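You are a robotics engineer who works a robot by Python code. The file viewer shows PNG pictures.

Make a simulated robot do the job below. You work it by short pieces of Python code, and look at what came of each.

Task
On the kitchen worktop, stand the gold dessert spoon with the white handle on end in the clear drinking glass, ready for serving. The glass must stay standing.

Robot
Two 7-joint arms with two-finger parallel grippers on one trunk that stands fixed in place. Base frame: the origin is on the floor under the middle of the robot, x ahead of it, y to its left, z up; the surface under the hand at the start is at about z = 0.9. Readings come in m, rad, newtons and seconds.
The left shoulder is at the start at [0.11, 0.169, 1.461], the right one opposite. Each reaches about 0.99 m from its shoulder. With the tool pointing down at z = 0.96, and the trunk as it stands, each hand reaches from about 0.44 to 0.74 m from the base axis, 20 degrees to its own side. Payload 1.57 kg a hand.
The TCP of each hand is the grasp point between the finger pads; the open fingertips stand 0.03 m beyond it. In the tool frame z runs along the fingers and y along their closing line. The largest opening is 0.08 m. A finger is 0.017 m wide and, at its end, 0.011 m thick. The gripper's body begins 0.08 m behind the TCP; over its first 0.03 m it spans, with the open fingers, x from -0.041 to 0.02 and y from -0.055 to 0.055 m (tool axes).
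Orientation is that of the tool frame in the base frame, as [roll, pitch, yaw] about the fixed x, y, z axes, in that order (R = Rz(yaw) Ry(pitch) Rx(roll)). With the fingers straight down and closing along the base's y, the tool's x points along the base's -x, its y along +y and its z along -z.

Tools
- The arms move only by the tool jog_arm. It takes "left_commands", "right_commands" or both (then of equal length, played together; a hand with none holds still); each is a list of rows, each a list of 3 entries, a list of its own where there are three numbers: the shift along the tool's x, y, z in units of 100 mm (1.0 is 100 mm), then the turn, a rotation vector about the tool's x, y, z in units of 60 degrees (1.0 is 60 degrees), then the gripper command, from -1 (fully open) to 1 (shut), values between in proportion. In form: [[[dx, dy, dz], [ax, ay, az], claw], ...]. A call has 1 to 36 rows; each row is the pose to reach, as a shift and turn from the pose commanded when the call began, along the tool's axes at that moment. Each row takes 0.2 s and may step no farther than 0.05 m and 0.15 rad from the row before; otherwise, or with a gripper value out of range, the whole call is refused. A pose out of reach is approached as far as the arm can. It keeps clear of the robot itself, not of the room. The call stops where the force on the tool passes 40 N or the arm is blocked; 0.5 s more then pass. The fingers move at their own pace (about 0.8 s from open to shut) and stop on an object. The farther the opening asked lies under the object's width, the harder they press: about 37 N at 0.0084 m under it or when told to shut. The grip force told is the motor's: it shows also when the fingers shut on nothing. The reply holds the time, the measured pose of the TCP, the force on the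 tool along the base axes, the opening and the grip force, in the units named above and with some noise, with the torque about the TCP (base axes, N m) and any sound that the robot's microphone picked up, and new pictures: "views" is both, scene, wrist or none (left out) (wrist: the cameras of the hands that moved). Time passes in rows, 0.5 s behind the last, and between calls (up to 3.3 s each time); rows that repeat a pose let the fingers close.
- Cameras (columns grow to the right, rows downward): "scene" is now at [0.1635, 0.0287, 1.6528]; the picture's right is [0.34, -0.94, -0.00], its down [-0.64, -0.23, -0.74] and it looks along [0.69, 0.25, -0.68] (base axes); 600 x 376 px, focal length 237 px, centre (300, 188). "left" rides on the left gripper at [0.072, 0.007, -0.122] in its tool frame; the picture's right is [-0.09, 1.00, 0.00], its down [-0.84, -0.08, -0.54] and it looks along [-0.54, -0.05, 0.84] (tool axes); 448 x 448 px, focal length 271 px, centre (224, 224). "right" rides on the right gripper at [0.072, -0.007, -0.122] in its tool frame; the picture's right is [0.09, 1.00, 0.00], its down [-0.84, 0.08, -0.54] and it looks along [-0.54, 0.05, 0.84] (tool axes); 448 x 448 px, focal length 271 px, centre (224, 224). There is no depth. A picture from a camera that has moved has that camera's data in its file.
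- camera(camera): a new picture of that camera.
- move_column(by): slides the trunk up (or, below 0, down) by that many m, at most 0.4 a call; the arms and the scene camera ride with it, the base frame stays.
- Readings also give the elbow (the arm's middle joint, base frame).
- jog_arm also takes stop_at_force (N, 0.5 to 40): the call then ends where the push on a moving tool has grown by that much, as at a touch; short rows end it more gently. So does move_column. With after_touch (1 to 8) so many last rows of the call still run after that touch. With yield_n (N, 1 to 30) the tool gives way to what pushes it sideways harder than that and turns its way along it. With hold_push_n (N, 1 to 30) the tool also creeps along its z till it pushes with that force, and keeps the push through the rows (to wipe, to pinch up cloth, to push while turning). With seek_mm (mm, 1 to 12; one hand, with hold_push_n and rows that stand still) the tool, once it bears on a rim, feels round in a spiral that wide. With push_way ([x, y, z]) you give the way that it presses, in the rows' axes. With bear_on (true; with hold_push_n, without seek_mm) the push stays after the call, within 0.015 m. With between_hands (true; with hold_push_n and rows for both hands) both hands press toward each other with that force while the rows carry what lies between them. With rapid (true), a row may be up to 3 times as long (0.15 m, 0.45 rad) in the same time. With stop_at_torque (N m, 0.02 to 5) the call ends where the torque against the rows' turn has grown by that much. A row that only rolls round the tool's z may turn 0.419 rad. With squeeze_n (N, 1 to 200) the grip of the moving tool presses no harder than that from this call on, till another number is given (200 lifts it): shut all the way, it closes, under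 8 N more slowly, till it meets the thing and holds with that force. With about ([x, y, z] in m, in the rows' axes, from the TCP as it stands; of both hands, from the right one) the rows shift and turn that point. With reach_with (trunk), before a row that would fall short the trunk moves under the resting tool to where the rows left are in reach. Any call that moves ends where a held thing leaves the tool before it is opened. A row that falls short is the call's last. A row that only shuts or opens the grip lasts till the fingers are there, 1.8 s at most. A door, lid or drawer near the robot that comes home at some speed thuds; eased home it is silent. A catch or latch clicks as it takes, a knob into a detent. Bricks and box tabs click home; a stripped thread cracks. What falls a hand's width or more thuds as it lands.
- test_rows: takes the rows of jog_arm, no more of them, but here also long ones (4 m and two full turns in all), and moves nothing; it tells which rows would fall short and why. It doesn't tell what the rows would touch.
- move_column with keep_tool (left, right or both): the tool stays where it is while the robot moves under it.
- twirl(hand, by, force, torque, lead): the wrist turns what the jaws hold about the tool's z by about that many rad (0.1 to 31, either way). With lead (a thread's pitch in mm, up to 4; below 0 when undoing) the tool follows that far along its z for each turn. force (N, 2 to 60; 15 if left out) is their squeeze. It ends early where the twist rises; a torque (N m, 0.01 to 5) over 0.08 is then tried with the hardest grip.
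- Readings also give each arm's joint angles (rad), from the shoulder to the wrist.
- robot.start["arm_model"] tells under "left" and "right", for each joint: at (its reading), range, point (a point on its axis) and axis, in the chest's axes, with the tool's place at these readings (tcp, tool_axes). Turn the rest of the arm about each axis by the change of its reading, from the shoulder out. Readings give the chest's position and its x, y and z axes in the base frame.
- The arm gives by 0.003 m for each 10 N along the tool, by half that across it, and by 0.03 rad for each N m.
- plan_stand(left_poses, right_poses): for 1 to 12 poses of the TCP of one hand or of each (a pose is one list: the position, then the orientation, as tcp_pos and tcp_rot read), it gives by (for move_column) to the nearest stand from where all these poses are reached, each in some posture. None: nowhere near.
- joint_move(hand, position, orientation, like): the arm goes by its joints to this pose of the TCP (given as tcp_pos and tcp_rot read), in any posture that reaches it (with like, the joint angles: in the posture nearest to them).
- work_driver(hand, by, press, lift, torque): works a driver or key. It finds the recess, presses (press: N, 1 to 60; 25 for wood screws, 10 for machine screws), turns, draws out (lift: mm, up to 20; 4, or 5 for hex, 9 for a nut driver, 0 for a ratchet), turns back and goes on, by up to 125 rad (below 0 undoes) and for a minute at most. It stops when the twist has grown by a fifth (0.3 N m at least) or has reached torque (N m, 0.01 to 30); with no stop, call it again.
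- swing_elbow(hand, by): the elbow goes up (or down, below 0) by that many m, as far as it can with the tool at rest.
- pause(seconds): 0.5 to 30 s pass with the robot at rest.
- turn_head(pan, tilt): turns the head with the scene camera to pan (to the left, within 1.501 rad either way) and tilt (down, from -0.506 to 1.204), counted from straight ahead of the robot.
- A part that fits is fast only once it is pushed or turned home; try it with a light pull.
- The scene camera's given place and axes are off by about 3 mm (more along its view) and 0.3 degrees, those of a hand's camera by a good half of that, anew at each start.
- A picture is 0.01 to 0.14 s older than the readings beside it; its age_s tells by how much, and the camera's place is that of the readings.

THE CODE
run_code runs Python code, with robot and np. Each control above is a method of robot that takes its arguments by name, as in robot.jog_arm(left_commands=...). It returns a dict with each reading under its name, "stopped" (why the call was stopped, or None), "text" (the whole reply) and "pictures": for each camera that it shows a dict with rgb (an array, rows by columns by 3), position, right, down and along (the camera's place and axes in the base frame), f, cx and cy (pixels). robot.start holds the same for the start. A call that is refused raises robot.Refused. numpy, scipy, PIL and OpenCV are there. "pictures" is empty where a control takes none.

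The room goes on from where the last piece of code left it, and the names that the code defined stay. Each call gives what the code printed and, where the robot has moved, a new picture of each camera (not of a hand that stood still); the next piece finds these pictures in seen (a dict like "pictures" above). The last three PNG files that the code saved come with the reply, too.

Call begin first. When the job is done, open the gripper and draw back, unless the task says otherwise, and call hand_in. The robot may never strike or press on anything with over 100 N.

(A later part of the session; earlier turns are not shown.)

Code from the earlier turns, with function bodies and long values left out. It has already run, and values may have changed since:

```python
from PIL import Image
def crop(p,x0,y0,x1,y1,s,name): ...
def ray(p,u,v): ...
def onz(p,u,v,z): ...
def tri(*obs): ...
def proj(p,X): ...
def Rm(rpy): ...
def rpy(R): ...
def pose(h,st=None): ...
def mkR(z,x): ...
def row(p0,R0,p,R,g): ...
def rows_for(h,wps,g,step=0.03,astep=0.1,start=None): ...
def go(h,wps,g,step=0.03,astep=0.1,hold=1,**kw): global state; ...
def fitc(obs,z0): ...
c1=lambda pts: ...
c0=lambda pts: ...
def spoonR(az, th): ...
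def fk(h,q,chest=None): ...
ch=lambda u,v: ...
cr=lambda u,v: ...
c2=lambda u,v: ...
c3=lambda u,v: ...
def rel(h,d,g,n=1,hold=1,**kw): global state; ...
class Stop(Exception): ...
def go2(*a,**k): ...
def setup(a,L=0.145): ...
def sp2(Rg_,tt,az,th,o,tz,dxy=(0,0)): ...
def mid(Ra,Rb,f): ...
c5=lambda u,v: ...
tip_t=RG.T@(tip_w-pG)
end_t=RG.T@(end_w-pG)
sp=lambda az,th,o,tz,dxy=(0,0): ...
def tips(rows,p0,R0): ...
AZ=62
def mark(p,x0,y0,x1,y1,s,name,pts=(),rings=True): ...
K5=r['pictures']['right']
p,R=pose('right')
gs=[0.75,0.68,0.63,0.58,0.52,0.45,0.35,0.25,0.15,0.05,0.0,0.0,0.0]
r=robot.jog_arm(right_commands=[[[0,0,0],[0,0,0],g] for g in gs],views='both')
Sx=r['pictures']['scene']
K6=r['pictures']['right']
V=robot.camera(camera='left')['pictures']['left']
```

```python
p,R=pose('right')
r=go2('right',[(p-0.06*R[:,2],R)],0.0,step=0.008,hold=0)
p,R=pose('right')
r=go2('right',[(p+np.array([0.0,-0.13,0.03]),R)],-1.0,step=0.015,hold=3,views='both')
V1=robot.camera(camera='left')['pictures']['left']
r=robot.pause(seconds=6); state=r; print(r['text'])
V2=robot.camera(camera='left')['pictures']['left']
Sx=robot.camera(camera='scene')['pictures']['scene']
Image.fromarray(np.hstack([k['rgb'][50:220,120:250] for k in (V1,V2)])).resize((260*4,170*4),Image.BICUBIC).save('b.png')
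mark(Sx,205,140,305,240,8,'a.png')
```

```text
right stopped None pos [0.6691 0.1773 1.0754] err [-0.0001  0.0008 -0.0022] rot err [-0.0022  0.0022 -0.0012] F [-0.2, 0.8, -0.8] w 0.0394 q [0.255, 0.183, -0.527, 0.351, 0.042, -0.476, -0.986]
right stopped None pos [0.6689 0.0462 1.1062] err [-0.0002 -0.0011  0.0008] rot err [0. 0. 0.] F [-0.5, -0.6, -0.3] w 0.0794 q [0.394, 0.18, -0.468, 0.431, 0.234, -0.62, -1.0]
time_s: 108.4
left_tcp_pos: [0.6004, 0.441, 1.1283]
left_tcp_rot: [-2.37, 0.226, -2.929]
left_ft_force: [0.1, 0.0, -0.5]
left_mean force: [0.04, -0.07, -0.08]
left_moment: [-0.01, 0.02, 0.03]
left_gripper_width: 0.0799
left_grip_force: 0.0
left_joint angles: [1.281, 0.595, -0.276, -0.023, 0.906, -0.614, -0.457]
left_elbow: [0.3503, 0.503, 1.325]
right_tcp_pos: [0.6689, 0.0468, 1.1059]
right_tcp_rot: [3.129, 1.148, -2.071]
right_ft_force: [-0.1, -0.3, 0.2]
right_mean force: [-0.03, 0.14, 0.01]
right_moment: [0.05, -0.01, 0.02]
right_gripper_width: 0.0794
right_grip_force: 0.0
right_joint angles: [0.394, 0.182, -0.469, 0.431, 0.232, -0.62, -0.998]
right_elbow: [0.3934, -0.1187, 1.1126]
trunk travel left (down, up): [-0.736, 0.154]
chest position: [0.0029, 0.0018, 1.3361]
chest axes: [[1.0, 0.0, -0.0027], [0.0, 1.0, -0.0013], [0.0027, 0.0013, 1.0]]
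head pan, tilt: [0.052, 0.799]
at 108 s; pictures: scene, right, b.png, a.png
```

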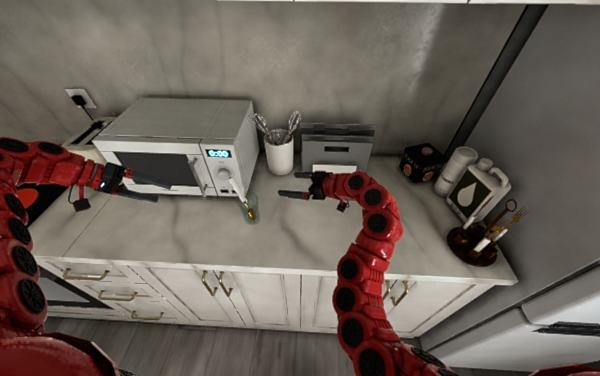

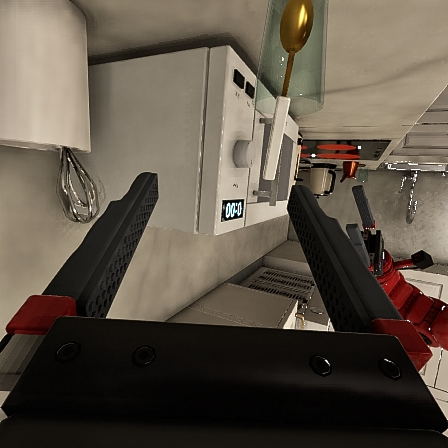

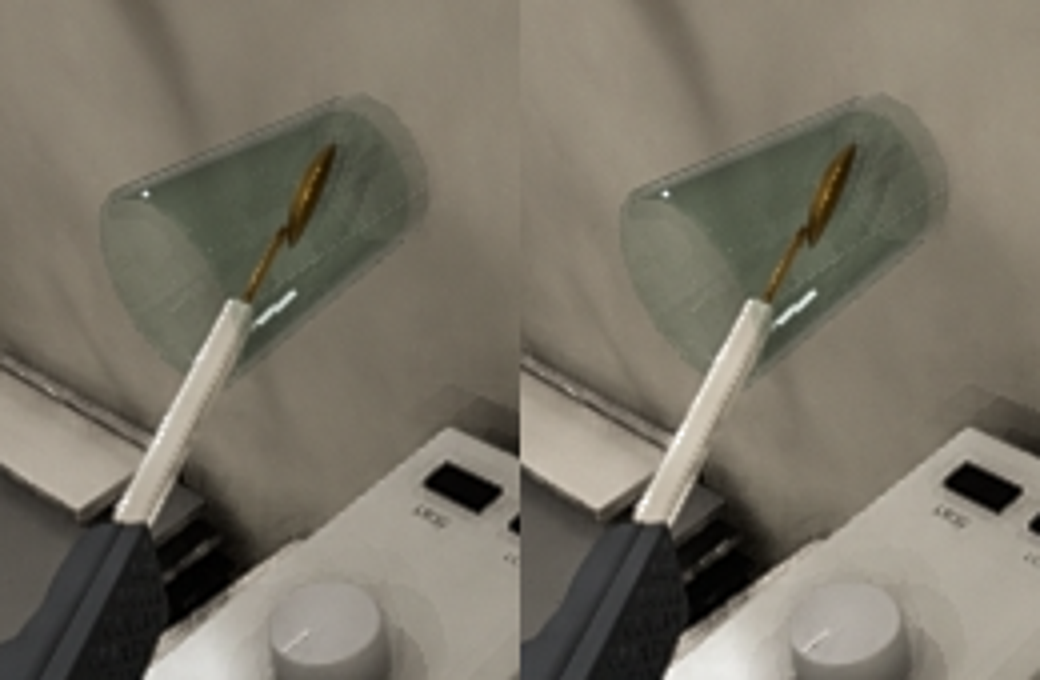

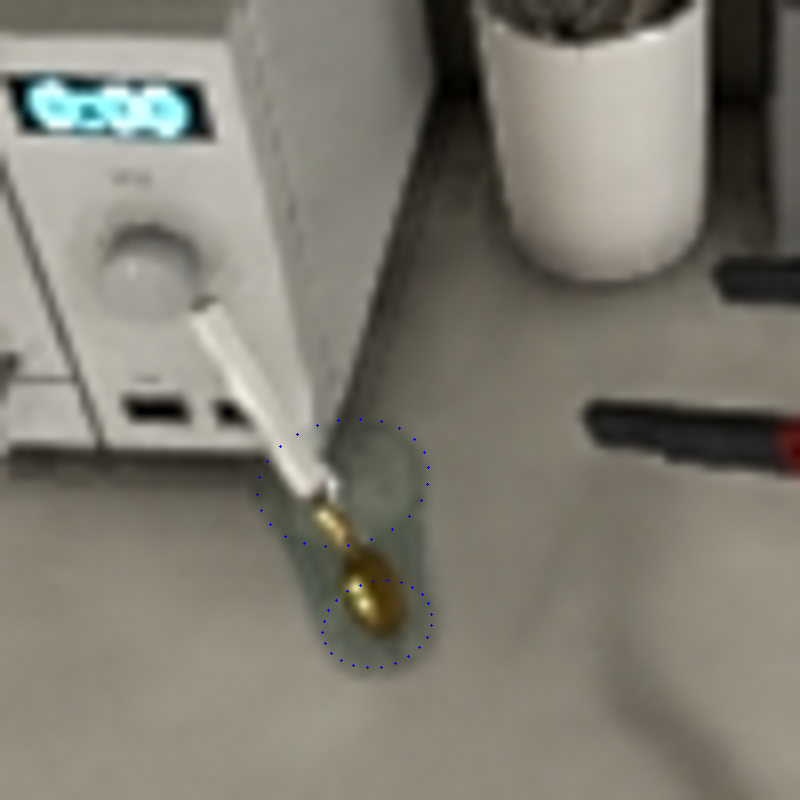

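Request:
hand_in()

```text
Handed in.
```

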